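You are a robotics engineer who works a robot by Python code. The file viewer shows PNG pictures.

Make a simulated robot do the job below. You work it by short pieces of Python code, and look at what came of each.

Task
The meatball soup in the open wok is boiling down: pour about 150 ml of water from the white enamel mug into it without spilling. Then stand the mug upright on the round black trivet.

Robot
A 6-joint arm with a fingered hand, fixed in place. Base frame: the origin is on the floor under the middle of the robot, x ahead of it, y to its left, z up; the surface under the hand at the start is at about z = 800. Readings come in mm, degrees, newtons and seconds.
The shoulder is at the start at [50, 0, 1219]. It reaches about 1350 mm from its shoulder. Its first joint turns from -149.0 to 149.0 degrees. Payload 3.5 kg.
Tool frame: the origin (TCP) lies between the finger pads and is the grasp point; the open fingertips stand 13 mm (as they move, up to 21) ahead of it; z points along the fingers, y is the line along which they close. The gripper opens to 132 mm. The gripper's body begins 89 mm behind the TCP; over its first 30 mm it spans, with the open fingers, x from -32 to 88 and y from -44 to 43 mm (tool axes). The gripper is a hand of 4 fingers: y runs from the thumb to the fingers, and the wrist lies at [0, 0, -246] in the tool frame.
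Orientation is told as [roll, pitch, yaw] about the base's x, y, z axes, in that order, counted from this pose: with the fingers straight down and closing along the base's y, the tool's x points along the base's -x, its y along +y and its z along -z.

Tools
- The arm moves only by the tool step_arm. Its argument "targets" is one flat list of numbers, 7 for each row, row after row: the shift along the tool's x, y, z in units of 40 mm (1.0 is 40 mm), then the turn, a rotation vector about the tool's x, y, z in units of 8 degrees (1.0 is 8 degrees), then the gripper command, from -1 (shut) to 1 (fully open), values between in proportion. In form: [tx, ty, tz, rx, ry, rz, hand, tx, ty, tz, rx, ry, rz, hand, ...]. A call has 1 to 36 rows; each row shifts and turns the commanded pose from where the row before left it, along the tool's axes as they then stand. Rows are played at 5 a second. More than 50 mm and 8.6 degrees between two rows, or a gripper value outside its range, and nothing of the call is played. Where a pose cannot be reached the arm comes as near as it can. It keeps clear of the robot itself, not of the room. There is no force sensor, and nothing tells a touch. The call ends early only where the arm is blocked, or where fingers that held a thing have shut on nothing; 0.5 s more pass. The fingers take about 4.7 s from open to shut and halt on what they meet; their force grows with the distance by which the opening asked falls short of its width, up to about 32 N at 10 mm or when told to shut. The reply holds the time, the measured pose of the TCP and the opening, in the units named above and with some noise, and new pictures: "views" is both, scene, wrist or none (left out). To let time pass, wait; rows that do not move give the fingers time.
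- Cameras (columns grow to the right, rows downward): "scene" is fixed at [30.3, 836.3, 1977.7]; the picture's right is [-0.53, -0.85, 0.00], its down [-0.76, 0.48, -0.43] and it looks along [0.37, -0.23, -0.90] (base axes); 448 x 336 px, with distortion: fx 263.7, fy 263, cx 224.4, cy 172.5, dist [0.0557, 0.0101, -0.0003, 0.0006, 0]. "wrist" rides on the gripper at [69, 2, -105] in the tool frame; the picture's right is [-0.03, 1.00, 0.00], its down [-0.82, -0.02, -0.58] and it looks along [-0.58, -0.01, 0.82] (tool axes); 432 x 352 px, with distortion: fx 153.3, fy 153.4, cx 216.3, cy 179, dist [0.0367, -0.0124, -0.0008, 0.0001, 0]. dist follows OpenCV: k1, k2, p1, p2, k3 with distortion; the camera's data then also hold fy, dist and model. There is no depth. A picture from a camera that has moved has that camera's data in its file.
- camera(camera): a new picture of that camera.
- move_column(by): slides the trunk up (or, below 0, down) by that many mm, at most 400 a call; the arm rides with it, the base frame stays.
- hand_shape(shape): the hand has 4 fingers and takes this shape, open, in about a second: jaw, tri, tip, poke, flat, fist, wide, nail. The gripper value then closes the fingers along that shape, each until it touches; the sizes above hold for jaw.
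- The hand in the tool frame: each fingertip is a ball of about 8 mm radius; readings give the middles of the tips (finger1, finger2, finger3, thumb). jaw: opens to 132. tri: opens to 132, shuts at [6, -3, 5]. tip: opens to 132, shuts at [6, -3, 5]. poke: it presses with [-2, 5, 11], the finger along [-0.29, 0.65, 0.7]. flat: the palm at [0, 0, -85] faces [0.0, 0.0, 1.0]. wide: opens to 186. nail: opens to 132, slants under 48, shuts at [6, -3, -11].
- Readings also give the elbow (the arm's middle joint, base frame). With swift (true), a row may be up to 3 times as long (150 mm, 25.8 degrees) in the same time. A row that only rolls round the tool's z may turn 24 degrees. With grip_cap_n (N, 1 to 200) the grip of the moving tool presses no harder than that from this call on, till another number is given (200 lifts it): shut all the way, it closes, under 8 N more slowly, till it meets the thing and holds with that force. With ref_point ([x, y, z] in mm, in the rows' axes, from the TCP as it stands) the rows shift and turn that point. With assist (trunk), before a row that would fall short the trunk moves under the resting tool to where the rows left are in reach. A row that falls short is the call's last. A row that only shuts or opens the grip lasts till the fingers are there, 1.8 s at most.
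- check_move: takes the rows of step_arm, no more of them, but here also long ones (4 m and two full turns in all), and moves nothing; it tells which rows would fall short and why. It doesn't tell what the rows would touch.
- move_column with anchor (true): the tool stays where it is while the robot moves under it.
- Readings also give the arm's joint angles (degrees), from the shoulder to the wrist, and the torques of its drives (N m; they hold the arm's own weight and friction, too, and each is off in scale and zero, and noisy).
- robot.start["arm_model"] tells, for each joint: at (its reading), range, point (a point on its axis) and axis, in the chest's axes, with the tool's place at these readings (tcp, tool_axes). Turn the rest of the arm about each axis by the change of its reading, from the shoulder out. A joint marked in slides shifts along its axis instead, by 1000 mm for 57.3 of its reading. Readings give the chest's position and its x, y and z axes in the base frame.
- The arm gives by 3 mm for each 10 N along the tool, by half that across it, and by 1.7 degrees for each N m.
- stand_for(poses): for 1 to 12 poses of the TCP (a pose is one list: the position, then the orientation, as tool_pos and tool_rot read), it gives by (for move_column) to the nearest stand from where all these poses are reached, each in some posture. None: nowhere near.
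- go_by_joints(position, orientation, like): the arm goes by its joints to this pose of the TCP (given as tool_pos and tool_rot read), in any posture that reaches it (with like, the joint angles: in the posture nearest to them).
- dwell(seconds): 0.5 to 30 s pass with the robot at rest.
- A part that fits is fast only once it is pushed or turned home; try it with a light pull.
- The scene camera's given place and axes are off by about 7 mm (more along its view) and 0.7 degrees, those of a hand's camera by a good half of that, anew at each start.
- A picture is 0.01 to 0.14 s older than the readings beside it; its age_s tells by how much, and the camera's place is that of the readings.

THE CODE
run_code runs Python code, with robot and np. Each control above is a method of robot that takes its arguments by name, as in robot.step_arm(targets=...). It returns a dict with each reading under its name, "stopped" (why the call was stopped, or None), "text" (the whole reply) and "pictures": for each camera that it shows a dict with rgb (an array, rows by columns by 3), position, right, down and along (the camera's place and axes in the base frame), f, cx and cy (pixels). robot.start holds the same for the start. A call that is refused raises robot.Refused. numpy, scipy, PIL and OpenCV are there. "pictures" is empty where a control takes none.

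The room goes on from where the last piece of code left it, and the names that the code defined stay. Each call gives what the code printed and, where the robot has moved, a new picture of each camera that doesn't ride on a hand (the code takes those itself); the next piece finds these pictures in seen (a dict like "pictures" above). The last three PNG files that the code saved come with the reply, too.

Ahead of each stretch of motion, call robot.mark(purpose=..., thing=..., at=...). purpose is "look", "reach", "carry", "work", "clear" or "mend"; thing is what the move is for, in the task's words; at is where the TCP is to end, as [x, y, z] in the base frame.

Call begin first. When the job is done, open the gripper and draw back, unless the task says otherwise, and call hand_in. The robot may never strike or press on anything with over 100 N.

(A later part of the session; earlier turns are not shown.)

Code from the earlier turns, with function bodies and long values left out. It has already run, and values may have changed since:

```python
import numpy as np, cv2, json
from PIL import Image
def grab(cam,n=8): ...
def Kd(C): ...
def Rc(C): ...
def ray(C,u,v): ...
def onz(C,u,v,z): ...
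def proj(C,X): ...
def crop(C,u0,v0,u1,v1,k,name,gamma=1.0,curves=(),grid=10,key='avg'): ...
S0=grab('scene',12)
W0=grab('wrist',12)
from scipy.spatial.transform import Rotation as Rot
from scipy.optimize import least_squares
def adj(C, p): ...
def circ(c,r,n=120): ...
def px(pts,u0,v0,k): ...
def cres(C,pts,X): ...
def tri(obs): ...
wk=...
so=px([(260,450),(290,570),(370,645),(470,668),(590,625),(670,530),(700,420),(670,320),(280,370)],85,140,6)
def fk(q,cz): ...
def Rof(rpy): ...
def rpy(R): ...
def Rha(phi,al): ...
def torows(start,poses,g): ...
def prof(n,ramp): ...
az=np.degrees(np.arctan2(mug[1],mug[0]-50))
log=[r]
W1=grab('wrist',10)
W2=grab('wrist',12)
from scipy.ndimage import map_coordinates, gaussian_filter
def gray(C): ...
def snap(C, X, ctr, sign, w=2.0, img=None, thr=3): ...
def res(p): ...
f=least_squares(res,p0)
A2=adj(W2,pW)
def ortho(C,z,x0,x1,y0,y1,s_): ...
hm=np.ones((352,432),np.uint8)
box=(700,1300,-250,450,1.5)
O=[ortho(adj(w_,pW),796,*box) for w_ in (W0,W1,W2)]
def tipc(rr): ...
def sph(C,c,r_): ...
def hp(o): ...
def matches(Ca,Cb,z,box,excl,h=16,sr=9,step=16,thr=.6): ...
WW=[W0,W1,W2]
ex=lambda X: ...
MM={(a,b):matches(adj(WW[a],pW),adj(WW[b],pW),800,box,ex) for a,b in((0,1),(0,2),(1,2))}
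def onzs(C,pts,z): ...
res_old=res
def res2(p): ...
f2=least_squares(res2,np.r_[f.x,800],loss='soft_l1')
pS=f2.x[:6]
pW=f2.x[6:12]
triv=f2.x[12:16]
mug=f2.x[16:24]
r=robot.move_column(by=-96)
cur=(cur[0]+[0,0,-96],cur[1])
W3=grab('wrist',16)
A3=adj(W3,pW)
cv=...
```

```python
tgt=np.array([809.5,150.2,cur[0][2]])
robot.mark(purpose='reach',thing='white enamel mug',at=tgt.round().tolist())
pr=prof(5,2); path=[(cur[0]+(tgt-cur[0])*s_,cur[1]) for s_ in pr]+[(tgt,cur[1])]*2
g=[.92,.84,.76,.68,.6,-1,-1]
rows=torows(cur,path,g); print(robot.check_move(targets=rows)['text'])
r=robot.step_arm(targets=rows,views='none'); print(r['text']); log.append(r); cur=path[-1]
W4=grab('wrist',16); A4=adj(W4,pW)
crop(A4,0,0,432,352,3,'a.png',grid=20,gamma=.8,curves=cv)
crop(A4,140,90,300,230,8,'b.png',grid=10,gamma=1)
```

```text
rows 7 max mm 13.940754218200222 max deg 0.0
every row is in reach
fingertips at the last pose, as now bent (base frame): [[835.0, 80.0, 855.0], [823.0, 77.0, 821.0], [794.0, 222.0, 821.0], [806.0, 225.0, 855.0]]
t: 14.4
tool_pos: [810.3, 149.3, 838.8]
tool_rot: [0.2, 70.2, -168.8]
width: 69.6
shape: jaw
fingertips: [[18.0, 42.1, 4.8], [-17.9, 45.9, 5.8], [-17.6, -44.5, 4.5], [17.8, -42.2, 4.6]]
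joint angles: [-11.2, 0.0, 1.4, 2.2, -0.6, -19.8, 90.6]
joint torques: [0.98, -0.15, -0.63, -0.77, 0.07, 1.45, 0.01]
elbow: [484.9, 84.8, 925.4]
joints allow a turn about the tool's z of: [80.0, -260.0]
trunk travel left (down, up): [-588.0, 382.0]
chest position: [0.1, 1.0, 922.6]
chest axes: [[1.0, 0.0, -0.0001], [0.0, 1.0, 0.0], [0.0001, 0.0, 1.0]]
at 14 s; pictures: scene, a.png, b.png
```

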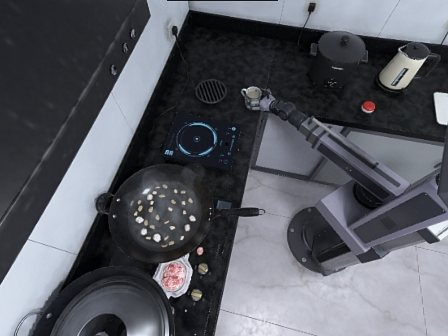

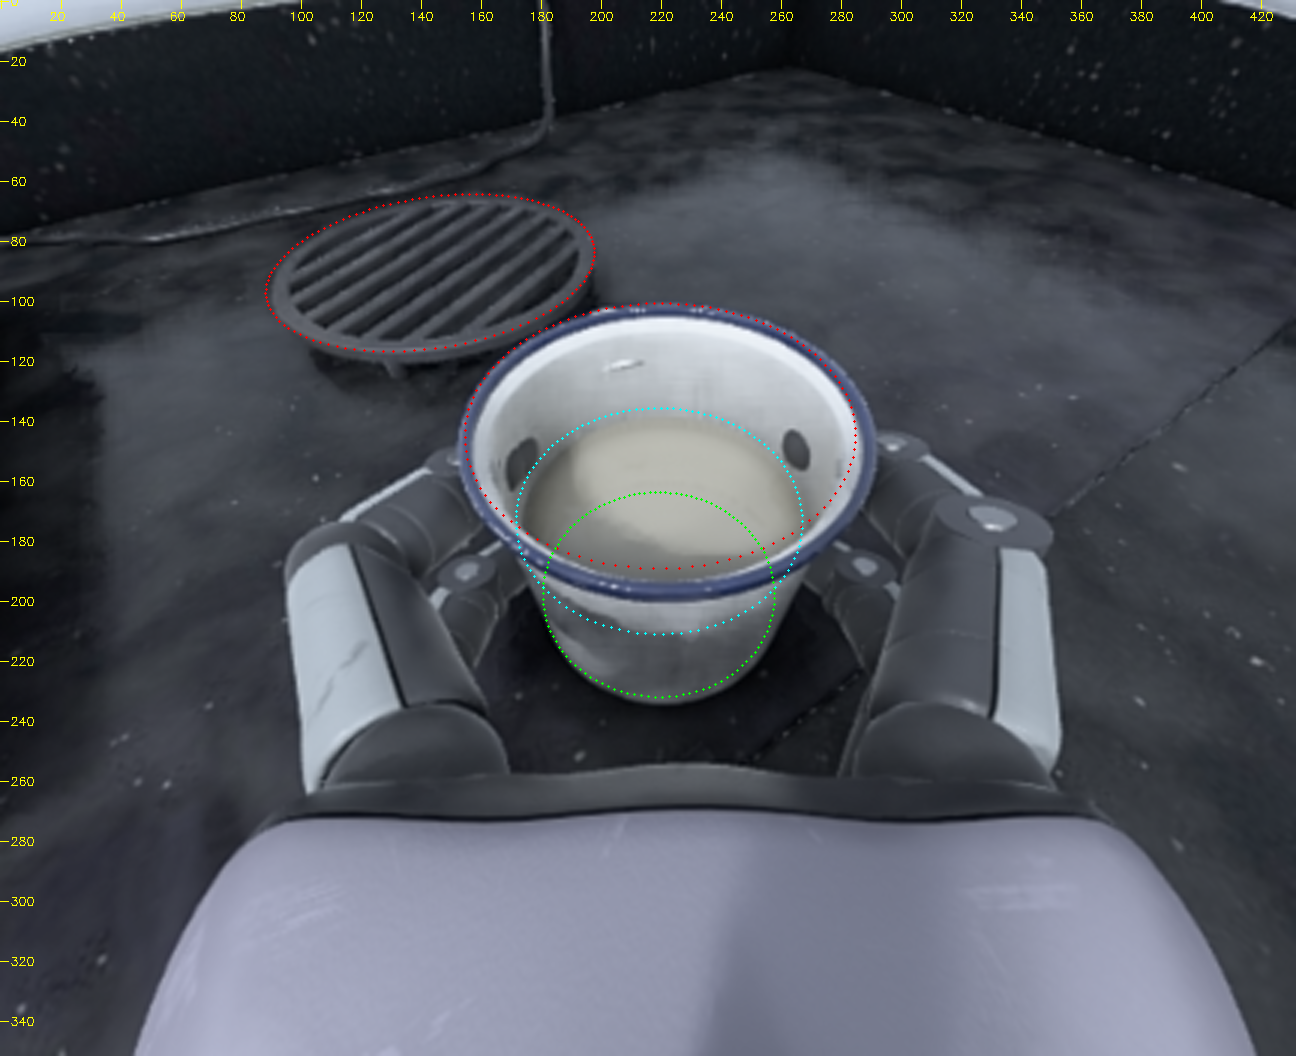

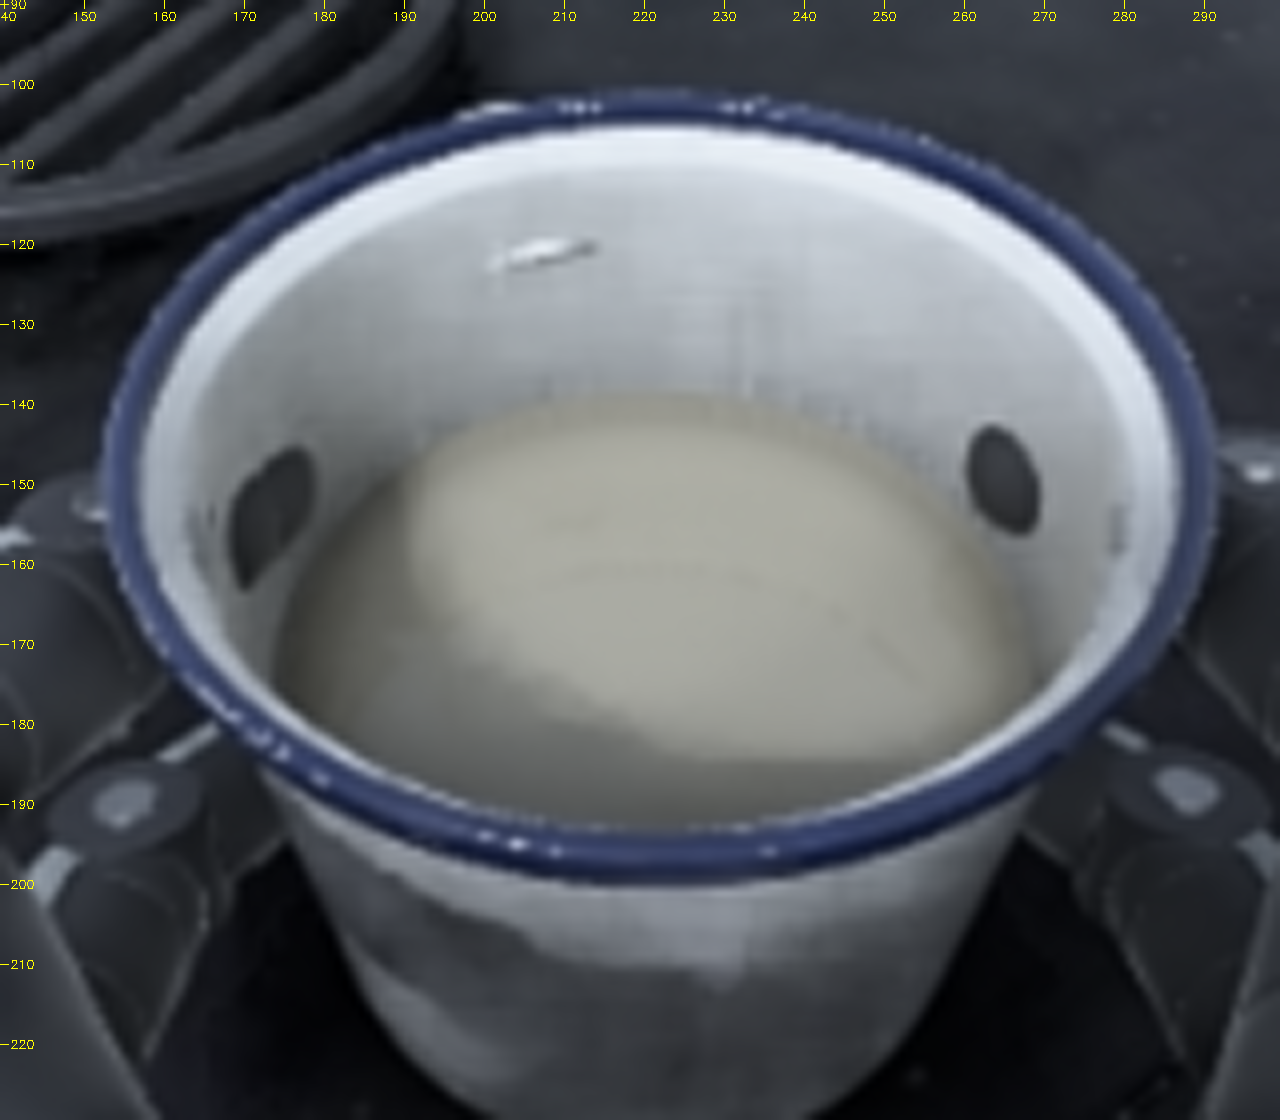

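```python
# mug frame: origin at rim-bead centre, z up along the axis, x away from the hand
def mframe(q): return np.array(q[:3]), Rot.from_rotvec([0,0,np.radians(az)]).as_matrix()@Rot.from_rotvec(np.radians([q[3],q[4],0])).as_matrix()
def arc(F,r_,z,a0,a1,n=40):
    t=np.radians(np.linspace(a0,a1,n)); return F[0]+np.c_[r_*np.cos(t),r_*np.sin(t),np.zeros(n)+z]@F[1].T
def tor(C,F,Rt,rt,a0,a1,side,z=0,n=40):
    X=arc(F,Rt,z,a0,a1,n); t=np.radians(np.linspace(a0,a1,n)); T=np.c_[-np.sin(t),np.cos(t),0*t]@F[1].T
    nn=np.cross(X-C['position'],T); nn/=np.linalg.norm(nn,axis=1)[:,None]; return X+side*rt*nn
def wall(C,F,Ro,z0,z1,side,n=15):
    c=F[1].T@(C['position']-F[0]); a=np.arctan2(c[1],c[0])+side*np.arccos(Ro/np.hypot(c[0],c[1]))
    return F[0]+np.c_[np.full(n,Ro*np.cos(a)),np.full(n,Ro*np.sin(a)),np.linspace(z0,z1,n)]@F[1].T
def wline(F,Ri,d,a0,a1,n=40):
    X=arc(F,Ri,0,a0,a1,n); zl=F[0][2]+d*F[1][2,2]; return X+np.outer((zl-X[:,2])/F[1][2,2],F[1][:,2])
def ores(C,pts,X):
    q=proj(C,X); a=q[:-1]; d=q[1:]-a
    t=np.clip(((pts[:,None]-a)*d).sum(2)/(d*d).sum(1),0,1); e=pts[:,None]-(a+t[...,None]*d); i=np.linalg.norm(e,axis=2).argmin(1); e=e[np.arange(len(pts)),i]; d=d[i]
    return (d[:,0]*e[:,1]-d[:,1]*e[:,0])/np.linalg.norm(d,axis=1)
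def blue(C): return gaussian_filter(C['avg'][...,2]-C['avg'][...,0],.6)
def feats(C,F,sh,d,wa):
    Rt,rt,Ro,Ri,H,rb=sh; g=gray(C); B=C['avg'][...,2]
    return [('near_in',tor(C,F,Rt,rt,160,200,-1,n=12),-1,g),('near_out',tor(C,F,Rt,rt,150,210,1,n=14),1,g),('far_out',tor(C,F,Rt,rt,-100,-5,1,n=20),-1,B),('far_out2',tor(C,F,Rt,rt,35,100,1,n=14),-1,B),
      ('wl',wall(C,F,Ro,-28,-62,1),-1,g),('wr',wall(C,F,Ro,-28,-62,-1),-1,g),('bot',tor(C,F,Ro-rb,rb,120,240,1,z=-H+rb,n=24),-1,g),('water',wline(F,Ri,d,-wa,wa,30),1,gaussian_filter(B,.5))]
WW=[W0,W1,W2,W3,W4]; was={1:80,2:70,3:50,4:80}
# params: shape(6), d, pos(3), pose4(5), pW(6), per-view(4*6)
p=np.r_[42.5,1.6,39.7,38.5,76,4,-32,810.5,149.7,874.5,807.5,149,874.5,0,0,pW,np.zeros(24)]; pW0=pW.copy()
def view(p,i):
    C=adj(adj(WW[i],p[15:21]),p[21+6*(i-1):27+6*(i-1)]); F=mframe(p[10:15] if i==4 else [*p[7:10],0,0]); return C,F,feats(C,F,p[:6],p[6],was[i])
for it,w_ in enumerate((2.5,1.5,1.2)):
    obs={}
    for i in (1,2,3,4):
        C,F,fs=view(p,i)
        for k,(nm,X,sg,im) in enumerate(fs):
            if i<3 and nm.startswith('far'): continue
            if i==1 and nm in('wl','wr'): continue
            o=snap(C,X,F[0]+F[1][:,2]*((X-F[0])@F[1][:,2]).mean(),sg,w_,im,2)
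            if len(o): obs[i,k]=o
    def rs(p):
        out=[(p[15:21]-pW0)/[.1,.1,.25,.7,.7,1.5],p[21:]/np.tile([.1,.1,.1,.5,.5,.5],4),[(p[2]-p[3]-1.5)/1.5,(p[5]-4)/3]]
        for i in (1,2,3,4):
            C,F,fs=view(p,i)
            for k in range(len(fs)):
                if (i,k) in obs: out.append(ores(C,obs[i,k],fs[k][1])/.5)
        return np.concatenate(out)
    g_=least_squares(rs,p,loss='soft_l1'); p=g_.x; print(p[:21],g_.cost)
print(np.sqrt(np.diag(np.linalg.inv(g_.jac.T@g_.jac)))[:15]); pm=p.copy()
for i,bx,nm in((2,(175,135,265,230,11),'a.png'),(3,(155,68,285,200,8),'b.png'),(4,(140,90,300,240,7),'c.png')):
    C,F,fs=view(p,i); crop(C,*bx,nm,curves=[(f_[1],(255,0,0)) for f_ in fs]+[(arc(F,p[3],-p[4]+3,-80,80),(0,200,0))])
```

```text
[ 43.56   1.6   41.27  39.27  79.44   3.84 -31.71 811.43 150.32 873.34 810.06 148.17 872.9    0.02   0.     0.18  -0.24   0.5   -2.7    2.86  -4.87] 133.41907409451707
[ 43.33   1.66  41.15  39.04  78.77   3.46 -31.4  810.96 150.22 873.62 809.78 148.14 873.28   0.06  -0.03   0.2   -0.23   0.48  -2.7    2.86  -4.87] 81.15528485765398
[ 43.39   1.66  41.22  38.83  79.04   3.63 -31.14 811.12 150.23 873.48 809.91 148.19 873.18   0.03  -0.05   0.19  -0.22   0.5   -2.69   2.86  -4.87] 69.2581594430595
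[0.32 0.05 0.28 0.35 2.16 2.51 0.4  1.38 0.93 1.57 1.29 0.94 1.48 0.22 0.19]
at 14 s; pictures: a.png, b.png, c.png
```

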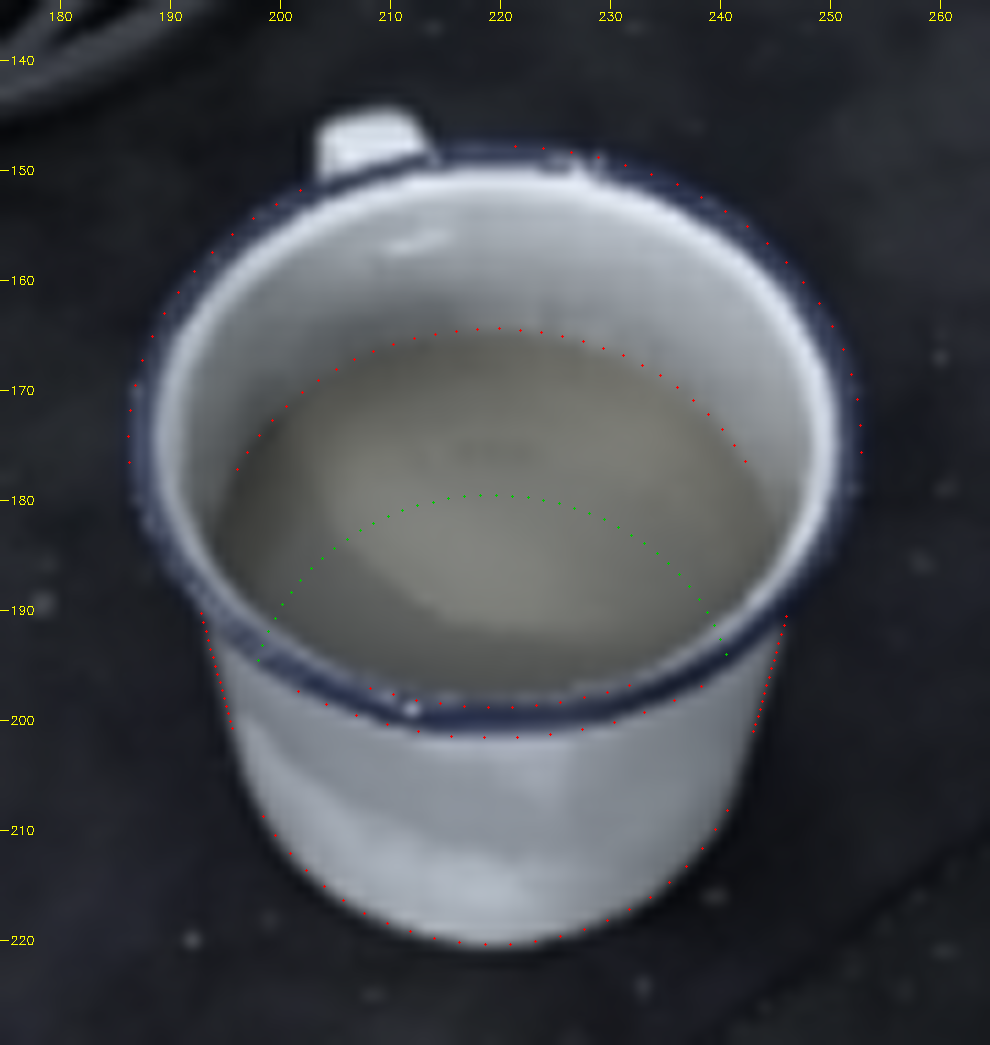

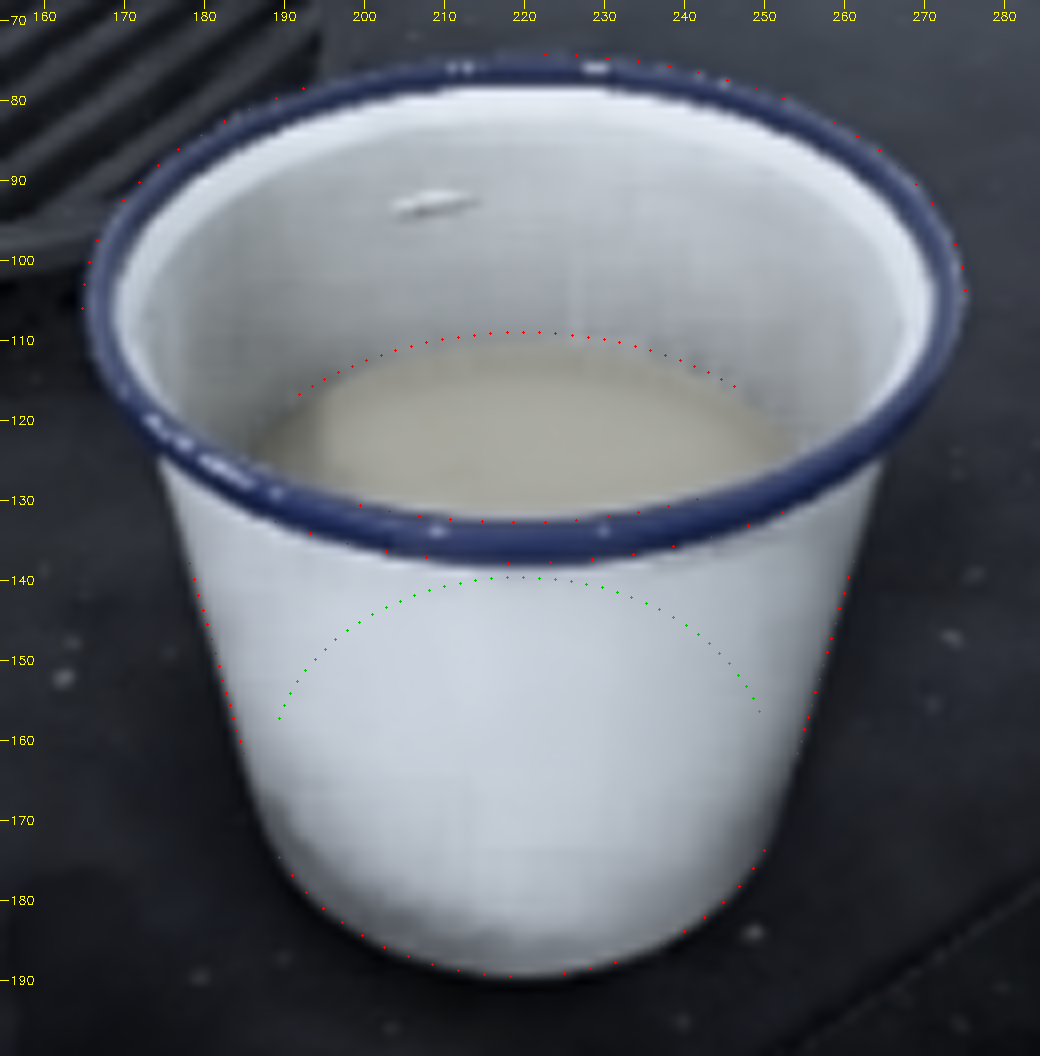

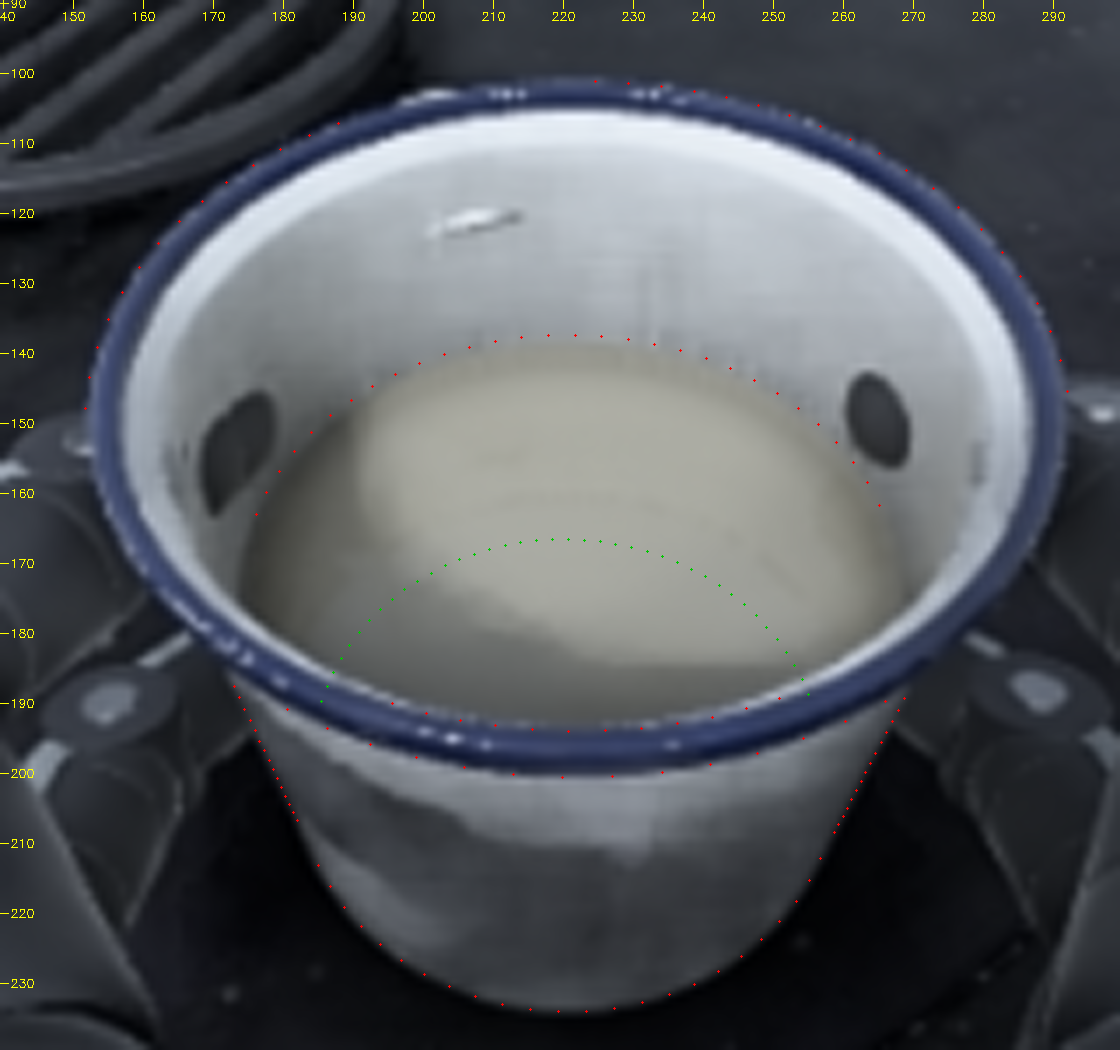

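```python
pW=pm[15:21]
def mask_for(i):
    m=np.ones((352,432),np.uint8); m[252:]=0
    cv2.fillPoly(m,[np.array([(120,136),(146,136),(146,172),(158,176),(160,225),(174,255),(96,262),(92,180)]),np.array([(296,133),(322,133),(342,150),(362,175),(358,262),(278,256),(288,215),(284,174),(298,170)])],0)
    if i==4: m[140:,92:360]=0
    C=adj(WW[i],pW); F=mframe([*pm[7:10],0,0])
    X=np.vstack([arc(F,50,3,0,360),arc(F,47,-79,0,360),arc(F,80,-10,0,35),arc(F,80,-45,0,35)])
    cv2.fillConvexPoly(m,cv2.convexHull(np.clip(proj(C,X),-500,1000).astype(np.int32)),0); return m
MK=[mask_for(i) for i in range(5)]
def ortho(C,z,x0,x1,y0,y1,s_):
    xs=np.arange(x0,x1,s_); ys=np.arange(y0,y1,s_); X,Y=np.meshgrid(xs,ys); Pn=np.c_[X.ravel(),Y.ravel(),np.full(X.size,z)]
    q=proj(C,Pn); Yc=(Pn-C['position'])@Rc(C).T; bad=(Yc[:,2]<=0)|(np.hypot(Yc[:,0],Yc[:,1])>1.8*Yc[:,2]); q[bad]=-100
    q=q.reshape(X.shape+(2,)).astype(np.float32)
    return cv2.remap(gray(C).astype(np.float32),q[...,0],q[...,1],cv2.INTER_CUBIC,borderValue=0), cv2.remap(C['mask'],q[...,0],q[...,1],cv2.INTER_NEAREST,borderValue=0)
for i in range(5): WW[i]['mask']=MK[i]
box=(690,1200,-250,420,1.25)
ex=lambda X: np.hypot(X[0]-1000,X[1]-318)<135 or (X[1]>270 and X[0]<900) or X[0]<735
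MM={(a,b):matches(adj(WW[a],pW),adj(WW[b],pW),797,box,ex,thr=.65,step=20) for a in range(5) for b in range(a+1,5)}; print({k:len(v) for k,v in MM.items()})
def rs2(q):
    p=q[:45]; zc=q[45]; A=[adj(adj(W0,p[15:21]),q[46:52])]+[adj(adj(WW[i],p[15:21]),p[21+6*(i-1):27+6*(i-1)]) for i in (1,2,3,4)]
    out=[rs(p),q[46:52]/[.1,.1,.1,.5,.5,.5],[(p[9]-p[4]-zc)/.2]]
    for (a,b),m in MM.items():
        if len(m): out.append(((onzs(A[a],m[:,0],zc)-onzs(A[b],m[:,1],zc))[:,:2]/2.).ravel())
    return np.concatenate(out)
g2=least_squares(rs2,np.r_[pm,796,np.zeros(6)],loss='soft_l1'); q=g2.x; print(q[:21],q[45],g2.cost); print(q[21:45].reshape(4,6),q[46:]); print(np.sqrt(np.diag(np.linalg.inv(g2.jac.T@g2.jac)))[:15])
AA=[adj(adj(W0,q[15:21]),q[46:52])]+[adj(adj(WW[i],q[15:21]),q[21+6*(i-1):27+6*(i-1)]) for i in (1,2,3,4)]
tb=(890,1100,210,420,1.); yy,xx=np.mgrid[210:420,890:1100]; disc=np.hypot(xx-991,yy-312)<95
for z in np.arange(808,823,1.5):
    Os=[ortho(a,z,*tb) for a in AA]; Hs=[hp(o) for o in Os]; sc=[]
    for a,b in((0,1),(0,2),(1,2),(0,3),(1,3),(2,3),(0,4),(1,4),(2,4)):
        m=(Os[a][1]>0)&(Os[b][1]>0)&disc; sc.append(np.corrcoef(Hs[a][m],Hs[b][m])[0,1])
    print(z,np.array(sc))
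Os=[ortho(a,815,890,1100,210,420,.5)[0] for a in AA]
Image.fromarray(np.clip(np.vstack([np.hstack(Os[:2]),np.hstack([Os[2],Os[4]])])*2.5,0,255).astype(np.uint8)).save('a.png')
im=W4['avg'][130:200,165:278].mean(2); im=im-gaussian_filter(im,2.5)
Image.fromarray(np.clip(128+cv2.resize(im,None,fx=10,fy=10,interpolation=cv2.INTER_CUBIC)*35,0,255).astype(np.uint8)).save('b.png')
```

```text
{(0, 1): 80, (0, 2): 76, (0, 3): 40, (0, 4): 43, (1, 2): 73, (1, 3): 27, (1, 4): 43, (2, 3): 45, (2, 4): 52, (3, 4): 84}
[ 43.19   1.65  40.9   38.46  79.15   4.72 -30.74 810.44 150.38 874.37 809.63 148.8  873.81   0.06   0.06   0.14  -0.24   0.47  -3.13   2.95  -4.75] 795.2059978224776 164.57116898558434
[[ 0.03  0.06  0.01 -0.32  0.11 -0.02]
 [ 0.03 -0.05 -0.07  0.52  0.39  0.93]
 [ 0.06 -0.04 -0.07 -0.06 -0.1  -0.18]
 [-0.05  0.08  0.01 -0.11 -0.4  -0.08]] [-0.06 -0.02  0.16 -0.1   0.03 -0.17]
[0.24 0.05 0.21 0.31 0.53 0.89 0.36 1.04 0.54 1.42 1.04 0.59 1.41 0.17 0.12]
808.0 [ 0.81  0.91  0.7   0.04 -0.35  0.32  0.48  0.08  0.7 ]
809.5 [0.9  0.93 0.83 0.41 0.16 0.62 0.73 0.52 0.86]
811.0 [0.96 0.95 0.92 0.73 0.66 0.84 0.9  0.85 0.94]
812.5 [0.96 0.96 0.97 0.92 0.93 0.94 0.95 0.94 0.93]
814.0 [0.93 0.96 0.95 0.9  0.83 0.89 0.85 0.74 0.82]
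815.5 [0.84 0.95 0.89 0.7  0.41 0.7  0.64 0.33 0.63]
817.0 [ 0.71  0.93  0.77  0.4  -0.14  0.41  0.37 -0.14  0.38]
818.5 [ 0.55  0.91  0.6   0.05 -0.57  0.06  0.07 -0.51  0.1 ]
820.0 [ 0.37  0.9   0.4  -0.28 -0.7  -0.27 -0.2  -0.66 -0.18]
821.5 [ 0.17  0.88  0.18 -0.52 -0.5  -0.53 -0.42 -0.55 -0.41]
at 14 s; pictures: a.png, b.png
```

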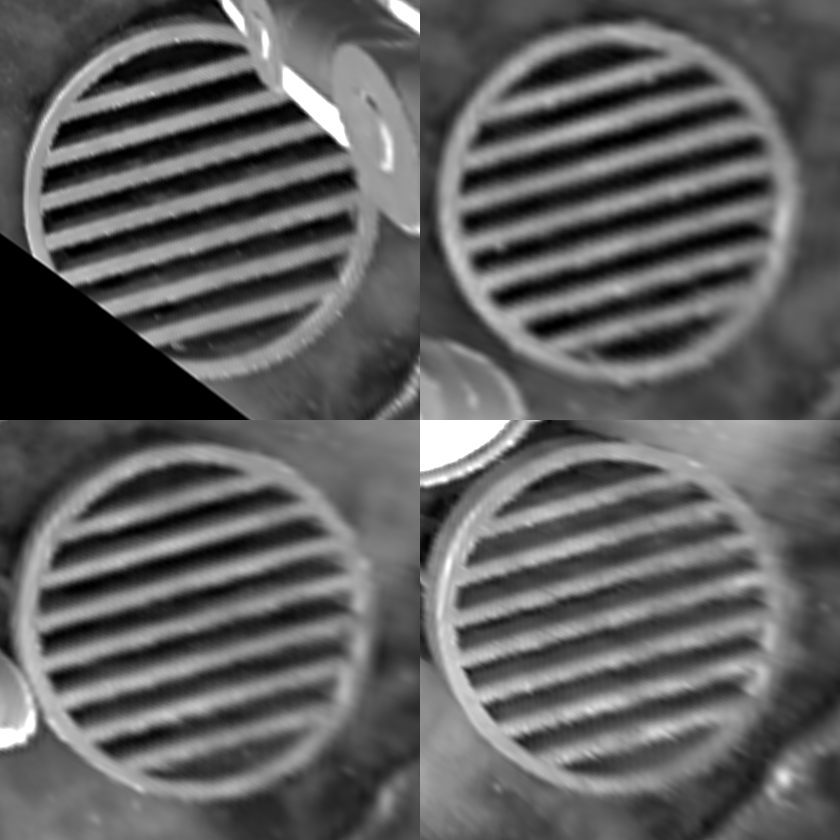

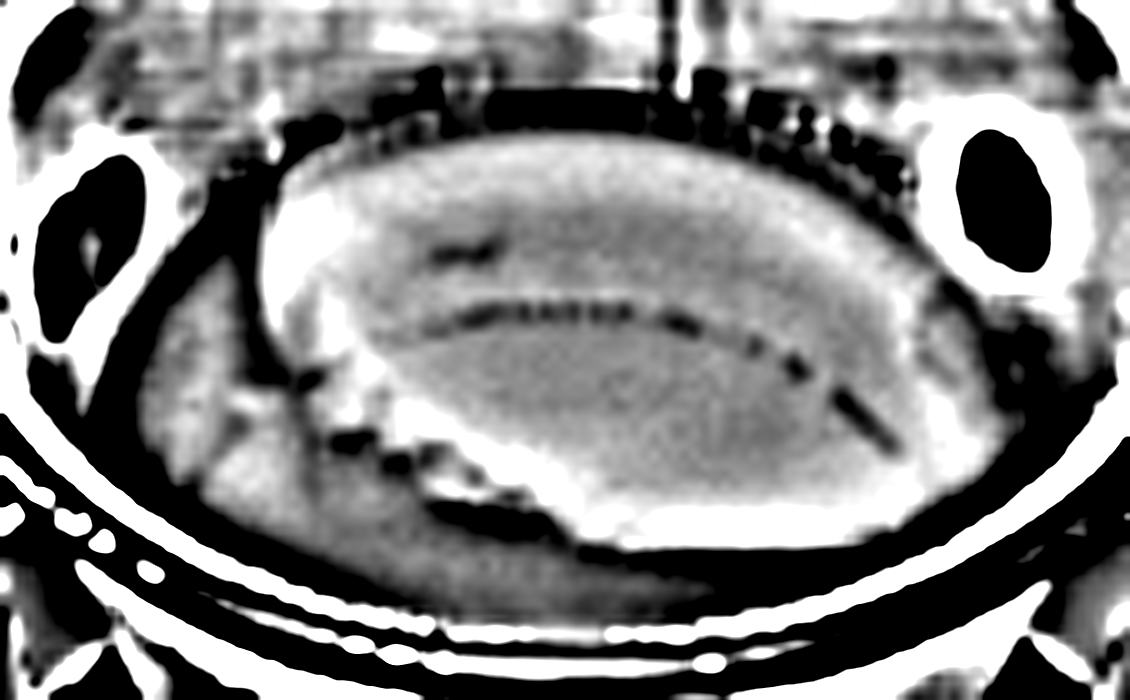

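```python
pm=q[:45].copy(); pW=pm[15:21]; sh=pm[:6]; d0=pm[6]; zc=q[45]; grasp=cur
robot.mark(purpose='carry',thing='white enamel mug',at=[400,840,1091])
r=robot.move_column(by=252); print(r['text']); log.append(r); cur=(cur[0]+[0,0,252],cur[1])
W5=grab('wrist',12); A5=adj(W5,pW)
# mug pose relative to the hand camera
F4=mframe(pm[10:15]); rel=(Rc(AA[4])@(F4[0]-AA[4]['position']),Rc(AA[4])@F4[1])
def Fof(C,rel): return np.array(C['position'])+Rc(C).T@rel[0],Rc(C).T@rel[1]
def fitmug(C,rel0,use=range(7)):
    x=np.zeros(5); mk=lambda x:(rel0[0]+rel0[1]@x[:3],rel0[1]@Rot.from_rotvec(np.radians([x[3],x[4],0])).as_matrix())
    for w_ in (3,1.5,1.2):
        F=Fof(C,mk(x)); fs=feats(C,F,sh,d0,80); ob={}
        for k in use:
            nm,X,sg,im=fs[k]; o=snap(C,X,F[0]+F[1][:,2]*((X-F[0])@F[1][:,2]).mean(),sg,w_,im,2)
            if len(o): ob[k]=o
        def rr(x):
            fs=feats(C,Fof(C,mk(x)),sh,d0,80); return np.concatenate([ores(C,o,fs[k][1])/.4 for k,o in ob.items()])
        x=least_squares(rr,x,loss='cauchy').x
    print('mug shift in hand',x); return mk(x)
fitmug(AA[4],rel); rel5=fitmug(A5,rel); F5=Fof(A5,rel5); print(F5)
crop(A5,0,0,432,352,3,'a.png',grid=20,gamma=.8,curves=[(f_[1],(255,0,0)) for f_ in feats(A5,F5,sh,d0,80)])
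```

```text
t: 17.7
tool_pos: [809.6, 149.7, 1092.9]
tool_rot: [0.1, 70.2, -168.9]
width: 69.7
shape: jaw
fingertips: [[18.0, 42.1, 4.8], [-17.9, 45.9, 5.8], [-17.6, -44.5, 4.5], [17.8, -42.2, 4.6]]
joint angles: [-11.2, 0.0, 1.4, 2.2, -0.5, -19.8, 90.5]
joint torques: [0.08, -0.14, 0.21, -0.15, 0.0, 1.98, 0.04]
elbow: [483.9, 85.2, 1178.6]
trunk travel left (down, up): [-840.0, 130.0]
chest position: [-0.1, 0.5, 1175.7]
chest axes: [[1.0, 0.0, -0.0003], [0.0, 1.0, -0.0001], [0.0003, 0.0001, 1.0]]
mug shift in hand [-0.01  0.03  0.07 -0.01 -0.  ]
mug shift in hand [-0.19 -0.16 -0.05  0.18 -0.42]
(array([ 809.36,  149.08, 1126.68]), array([[ 0.98, -0.2 , -0.01],
       [ 0.2 ,  0.98, -0.01],
       [ 0.01,  0.01,  1.  ]]))
at 18 s; pictures: scene, a.png
```

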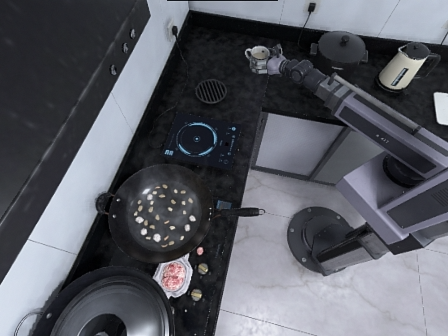

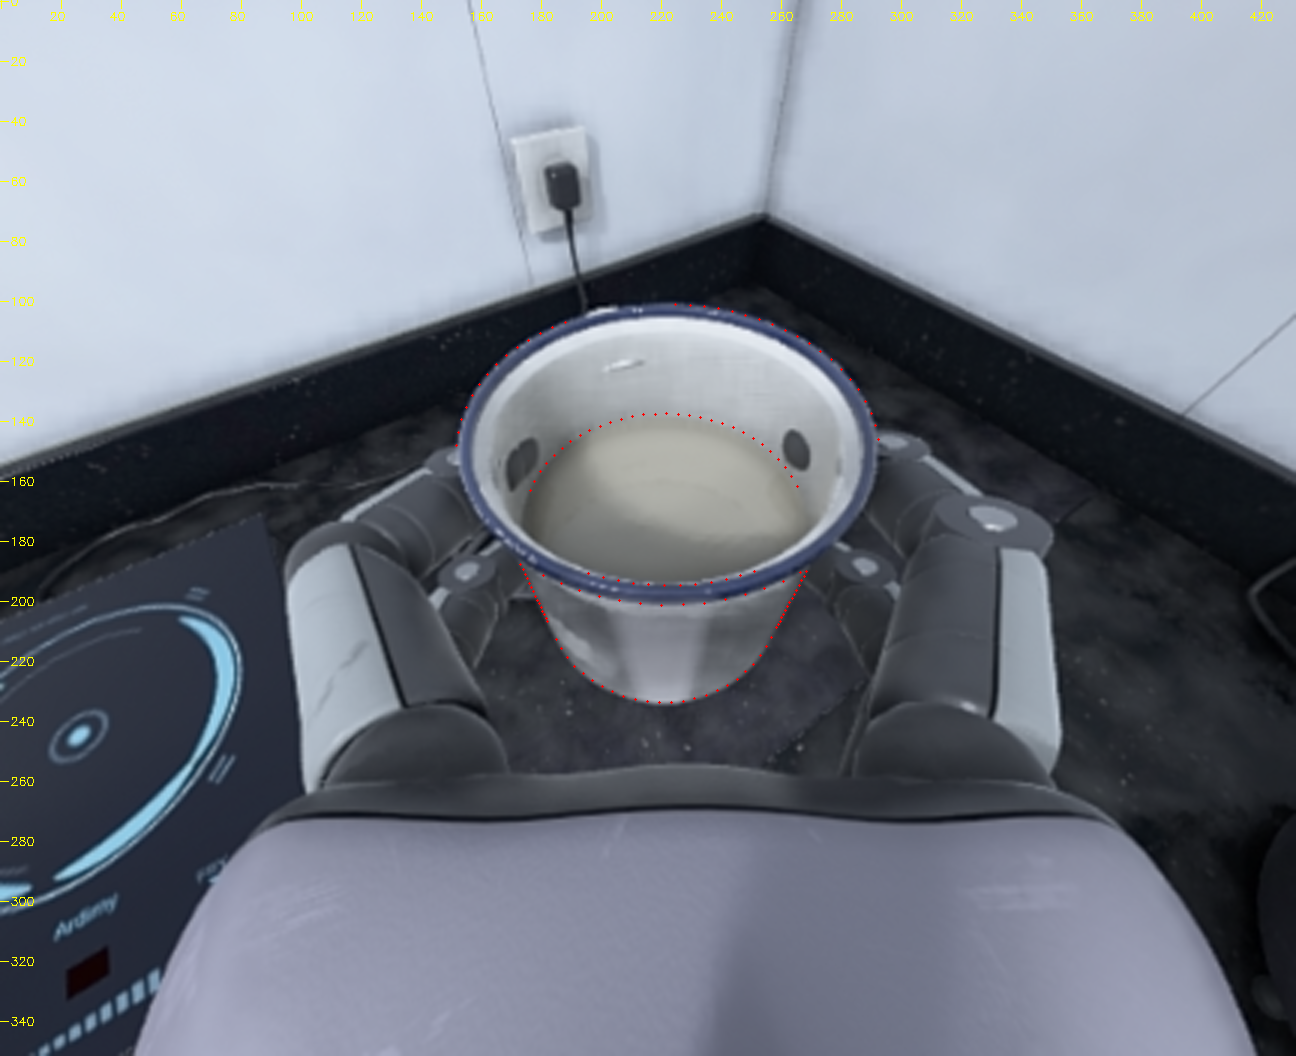

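```python
def Rz(a): return Rot.from_rotvec([0,0,np.radians(a)]).as_matrix()
SH=np.array([50.,0,0])
def polar(p): return np.degrees(np.arctan2(p[1],p[0]-50)),np.hypot(p[0]-50,p[1])
def swing(pose,a1,r1,s_):
    a0,r0=polar(pose[0]); a=a0+(a1-a0)*s_; rr=r0+(r1-r0)*s_
    return np.array([50+rr*np.cos(np.radians(a)),rr*np.sin(np.radians(a)),pose[0][2]]),Rz(a-a0)@pose[1]
path=[swing(cur,49.5,870,s_) for s_ in prof(20,6)]
rows=torows(cur,path,-1); c=robot.check_move(targets=rows)['text']; print(c); assert 'every row' in c
r=robot.step_arm(targets=rows,views='none'); print(r['text']); log.append(r); cur=path[-1]; print(cur[0],rpy(cur[1]))
W6=grab('wrist',12); A6=adj(W6,pW); S6=grab('scene',12)
crop(A6,0,0,432,352,3,'a.png',grid=20,gamma=.6)
crop(A6,0,120,180,352,5,'b.png',grid=10,gamma=.55)
crop(adj(S6,pS),85,110,275,280,6,'c.png',gamma=.6)
```

```text
rows 20 max mm 39.030106276386874 max deg 2.609649690338912
every row is in reach
fingertips at the last pose, as now bent (base frame): [[656.0, 642.0, 1106.0], [650.0, 631.0, 1072.0], [582.0, 689.0, 1072.0], [591.0, 697.0, 1105.0]]
t: 22.2
tool_pos: [617.3, 661.2, 1092.9]
tool_rot: [0.6, 70.4, -130.0]
width: 69.6
shape: jaw
fingertips: [[18.0, 42.1, 4.8], [-17.9, 45.9, 5.8], [-17.6, -44.5, 4.5], [17.8, -42.2, 4.6]]
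joint angles: [-49.4, 0.0, 4.2, 4.9, 0.5, -19.6, 89.3]
joint torques: [0.03, -0.16, 0.23, 0.19, -0.05, 1.96, 0.08]
elbow: [400.9, 408.1, 1174.2]
joints allow a turn about the tool's z of: [80.0, -260.0]
trunk travel left (down, up): [-840.0, 130.0]
chest position: [-0.2, 0.6, 1175.4]
chest axes: [[1.0, 0.0, -0.0002], [0.0, 1.0, -0.0002], [0.0002, 0.0002, 1.0]]
[ 615.02  661.55 1090.76] [   0.     70.   -130.46]
at 22 s; pictures: scene, a.png, b.png, c.png
```

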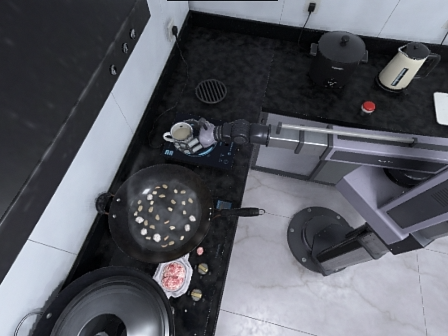

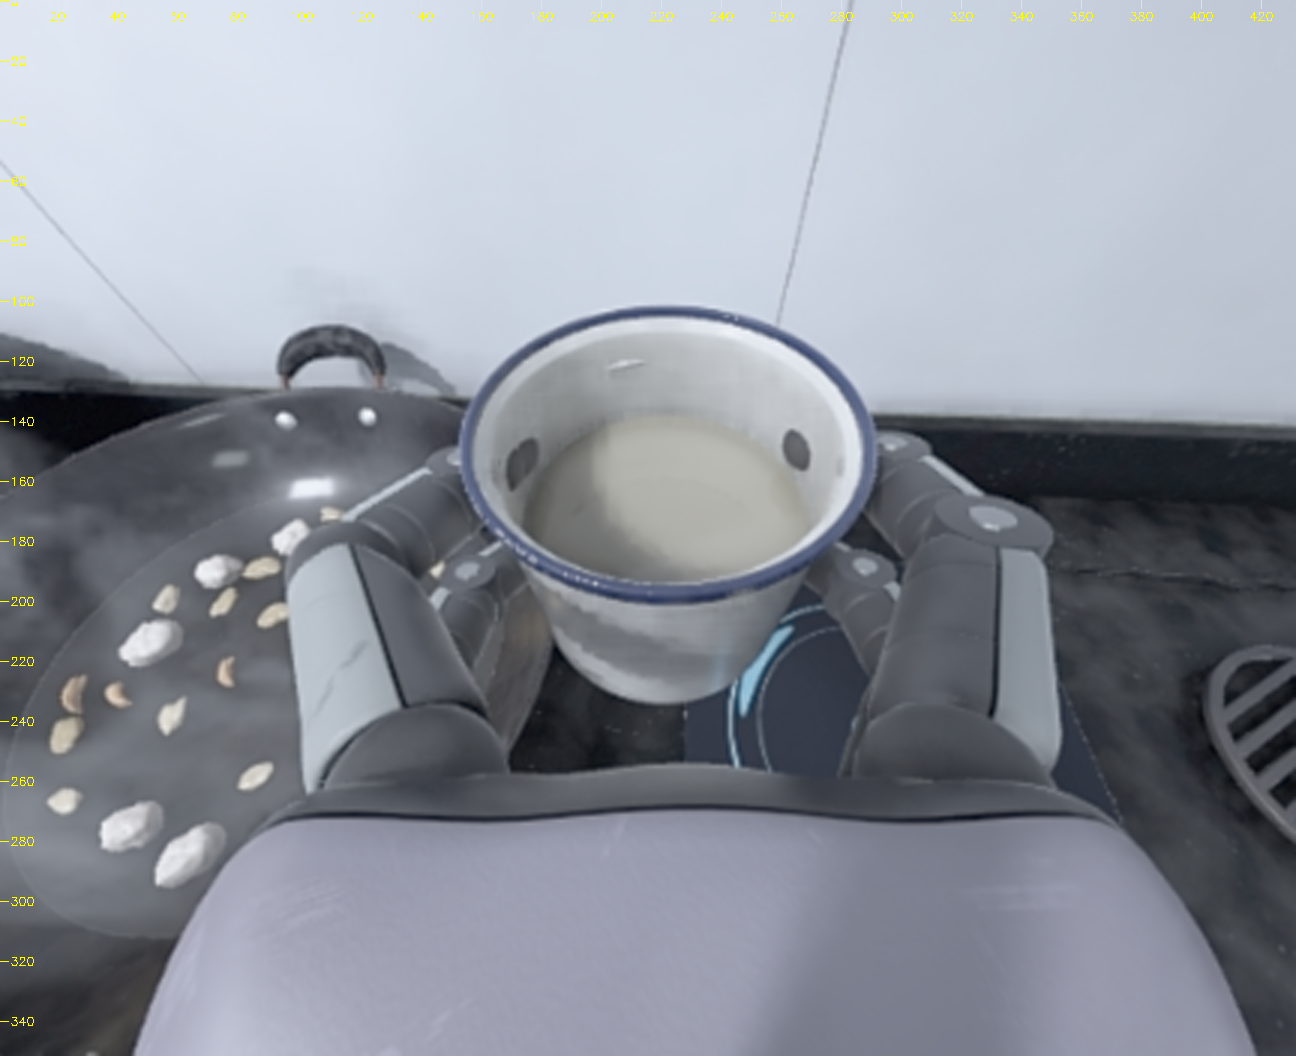

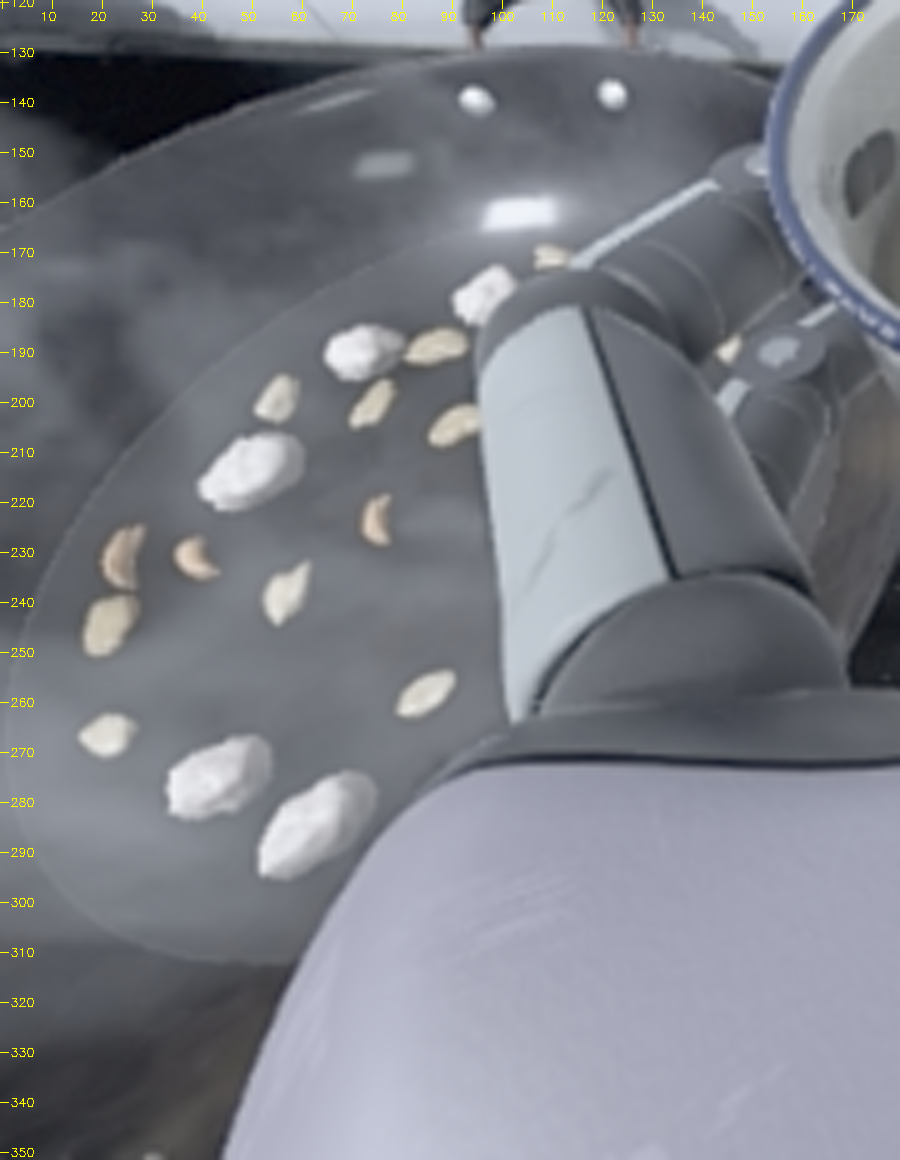

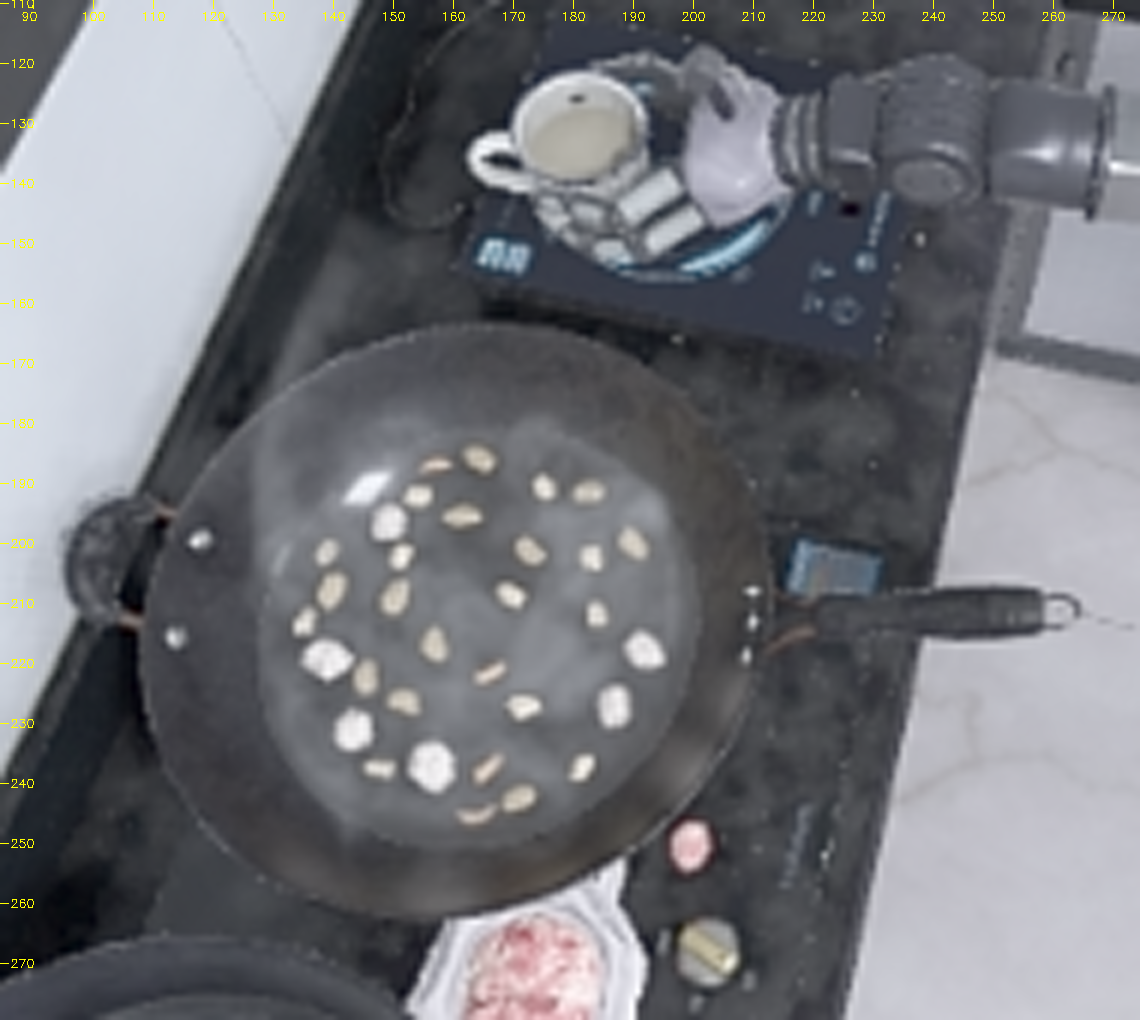

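```python
S=adj(S6,pS)
a=px([(476,100),(612,94),(362,352),(250,470),(218,778),(315,825),(108,735),(426,694),(287,594),(377,521),(436,346)],0,120,5)
b=px([(176,637),(200,539),(353,730),(432,767),(615,706),(644,650),(582,768),(597,613),(524,706),(490,672),(367,678)],85,110,6)
for u,v in zip(a,b):
    X=tri([(A6,u),(S,v)]); print(X,proj(A6,X)[0]-u,proj(S,X)[0]-v)
wkw=px([(0,230),(130,157),(300,88),(550,45),(700,66),(897,520),(850,640)],0,120,5)
sow=px([(450,238),(300,300),(150,430),(30,610),(5,730),(50,870),(170,950),(280,965)],0,120,5)
wok=least_squares(lambda q:np.r_[cres(S,wk,circ(q[:3],q[3])),cres(A6,wkw,circ(q[:3],q[3]))*.5],[440,860,960,205]); print(wok.x,wok.cost); wok=wok.x
soup=least_squares(lambda q:np.r_[cres(S,so,circ(q[:3],q[3])),cres(A6,sow,circ(q[:3],q[3]))*.5],[440,860,900,150]); print(soup.x,soup.cost); soup=soup.x
rel6=fitmug(A6,rel5,use=(0,1,4,5,6)); F6=Fof(A6,rel5); print(F6)
# retained volume vs tilt
gx,gy=np.meshgrid(np.arange(-45,45,.25),np.arange(-45,45,.25))
def kept(th,Ri=38.5,D=76.3,lipr=43.2,liph=0,bead=1.6):
    t=np.radians(th); m=np.hypot(gx,gy)<Ri
    return np.clip(D+liph+bead/np.cos(t)-(lipr-gx[m])*np.tan(t),0,D+2).sum()/16/1000
V0=np.pi*38.5**2*(76.3-31.2)/1000; print('V0',V0)
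for th in range(34,82,3): print(th,round(V0-kept(th)),round(V0-kept(th,lipr=38.5,liph=1.6,bead=0)),round(V0-max(kept(th),kept(th,lipr=38.5,liph=-5,bead=0))))
```

```text
[ 528.27 1036.5   934.16] [-0.08  0.16] [-0.09 -0.07]
[582.71 995.89 935.78] [ 0.23 -0.45] [0.24 0.21]
[426.17 970.13 883.4 ] [-0.08  0.19] [-0.1  -0.05]
[375.16 936.19 882.87] [-0.25  0.57] [-0.29 -0.09]
[345.94 811.95 883.28] [-0.44  1.31] [-0.47 -0.04]
[369.46 775.05 884.1 ] [-0.23  0.84] [-0.28 -0.02]
[319.69 851.15 885.71] [-0.47  1.2 ] [-0.46 -0.06]
[409.98 790.55 887.78] [-0.25  0.9 ] [-0.33 -0.05]
[378.42 864.56 885.88] [-0.28  0.73] [-0.31 -0.07]
[412.1  873.31 886.32] [-0.18  0.47] [-0.21 -0.06]
[453.78 946.98 886.47] [-0.18  0.43] [-0.23 -0.11]
[443.11 862.04 956.33 205.72] 3.361551555534356
[448.88 861.76 889.96 153.25] 3.6480351304590433
mug shift in hand [ 0.34  0.08 -0.98 -0.15  0.25]
(array([ 617.54,  660.64, 1127.17]), array([[ 0.65, -0.76, -0.  ],
       [ 0.76,  0.65, -0.01],
       [ 0.01,  0.  ,  1.  ]]))
V0 210.0138195563345
34 -18 -32 -18
37 -3 -17 -3
40 14 -2 14
43 32 15 32
46 52 33 52
49 72 52 72
52 90 71 90
55 107 88 107
58 123 105 123
61 138 120 137
64 151 134 149
67 163 148 159
70 174 160 169
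73 183 171 178
76 192 181 186
79 199 190 194
at 22 s; pictures: none, as the robot has not moved
```

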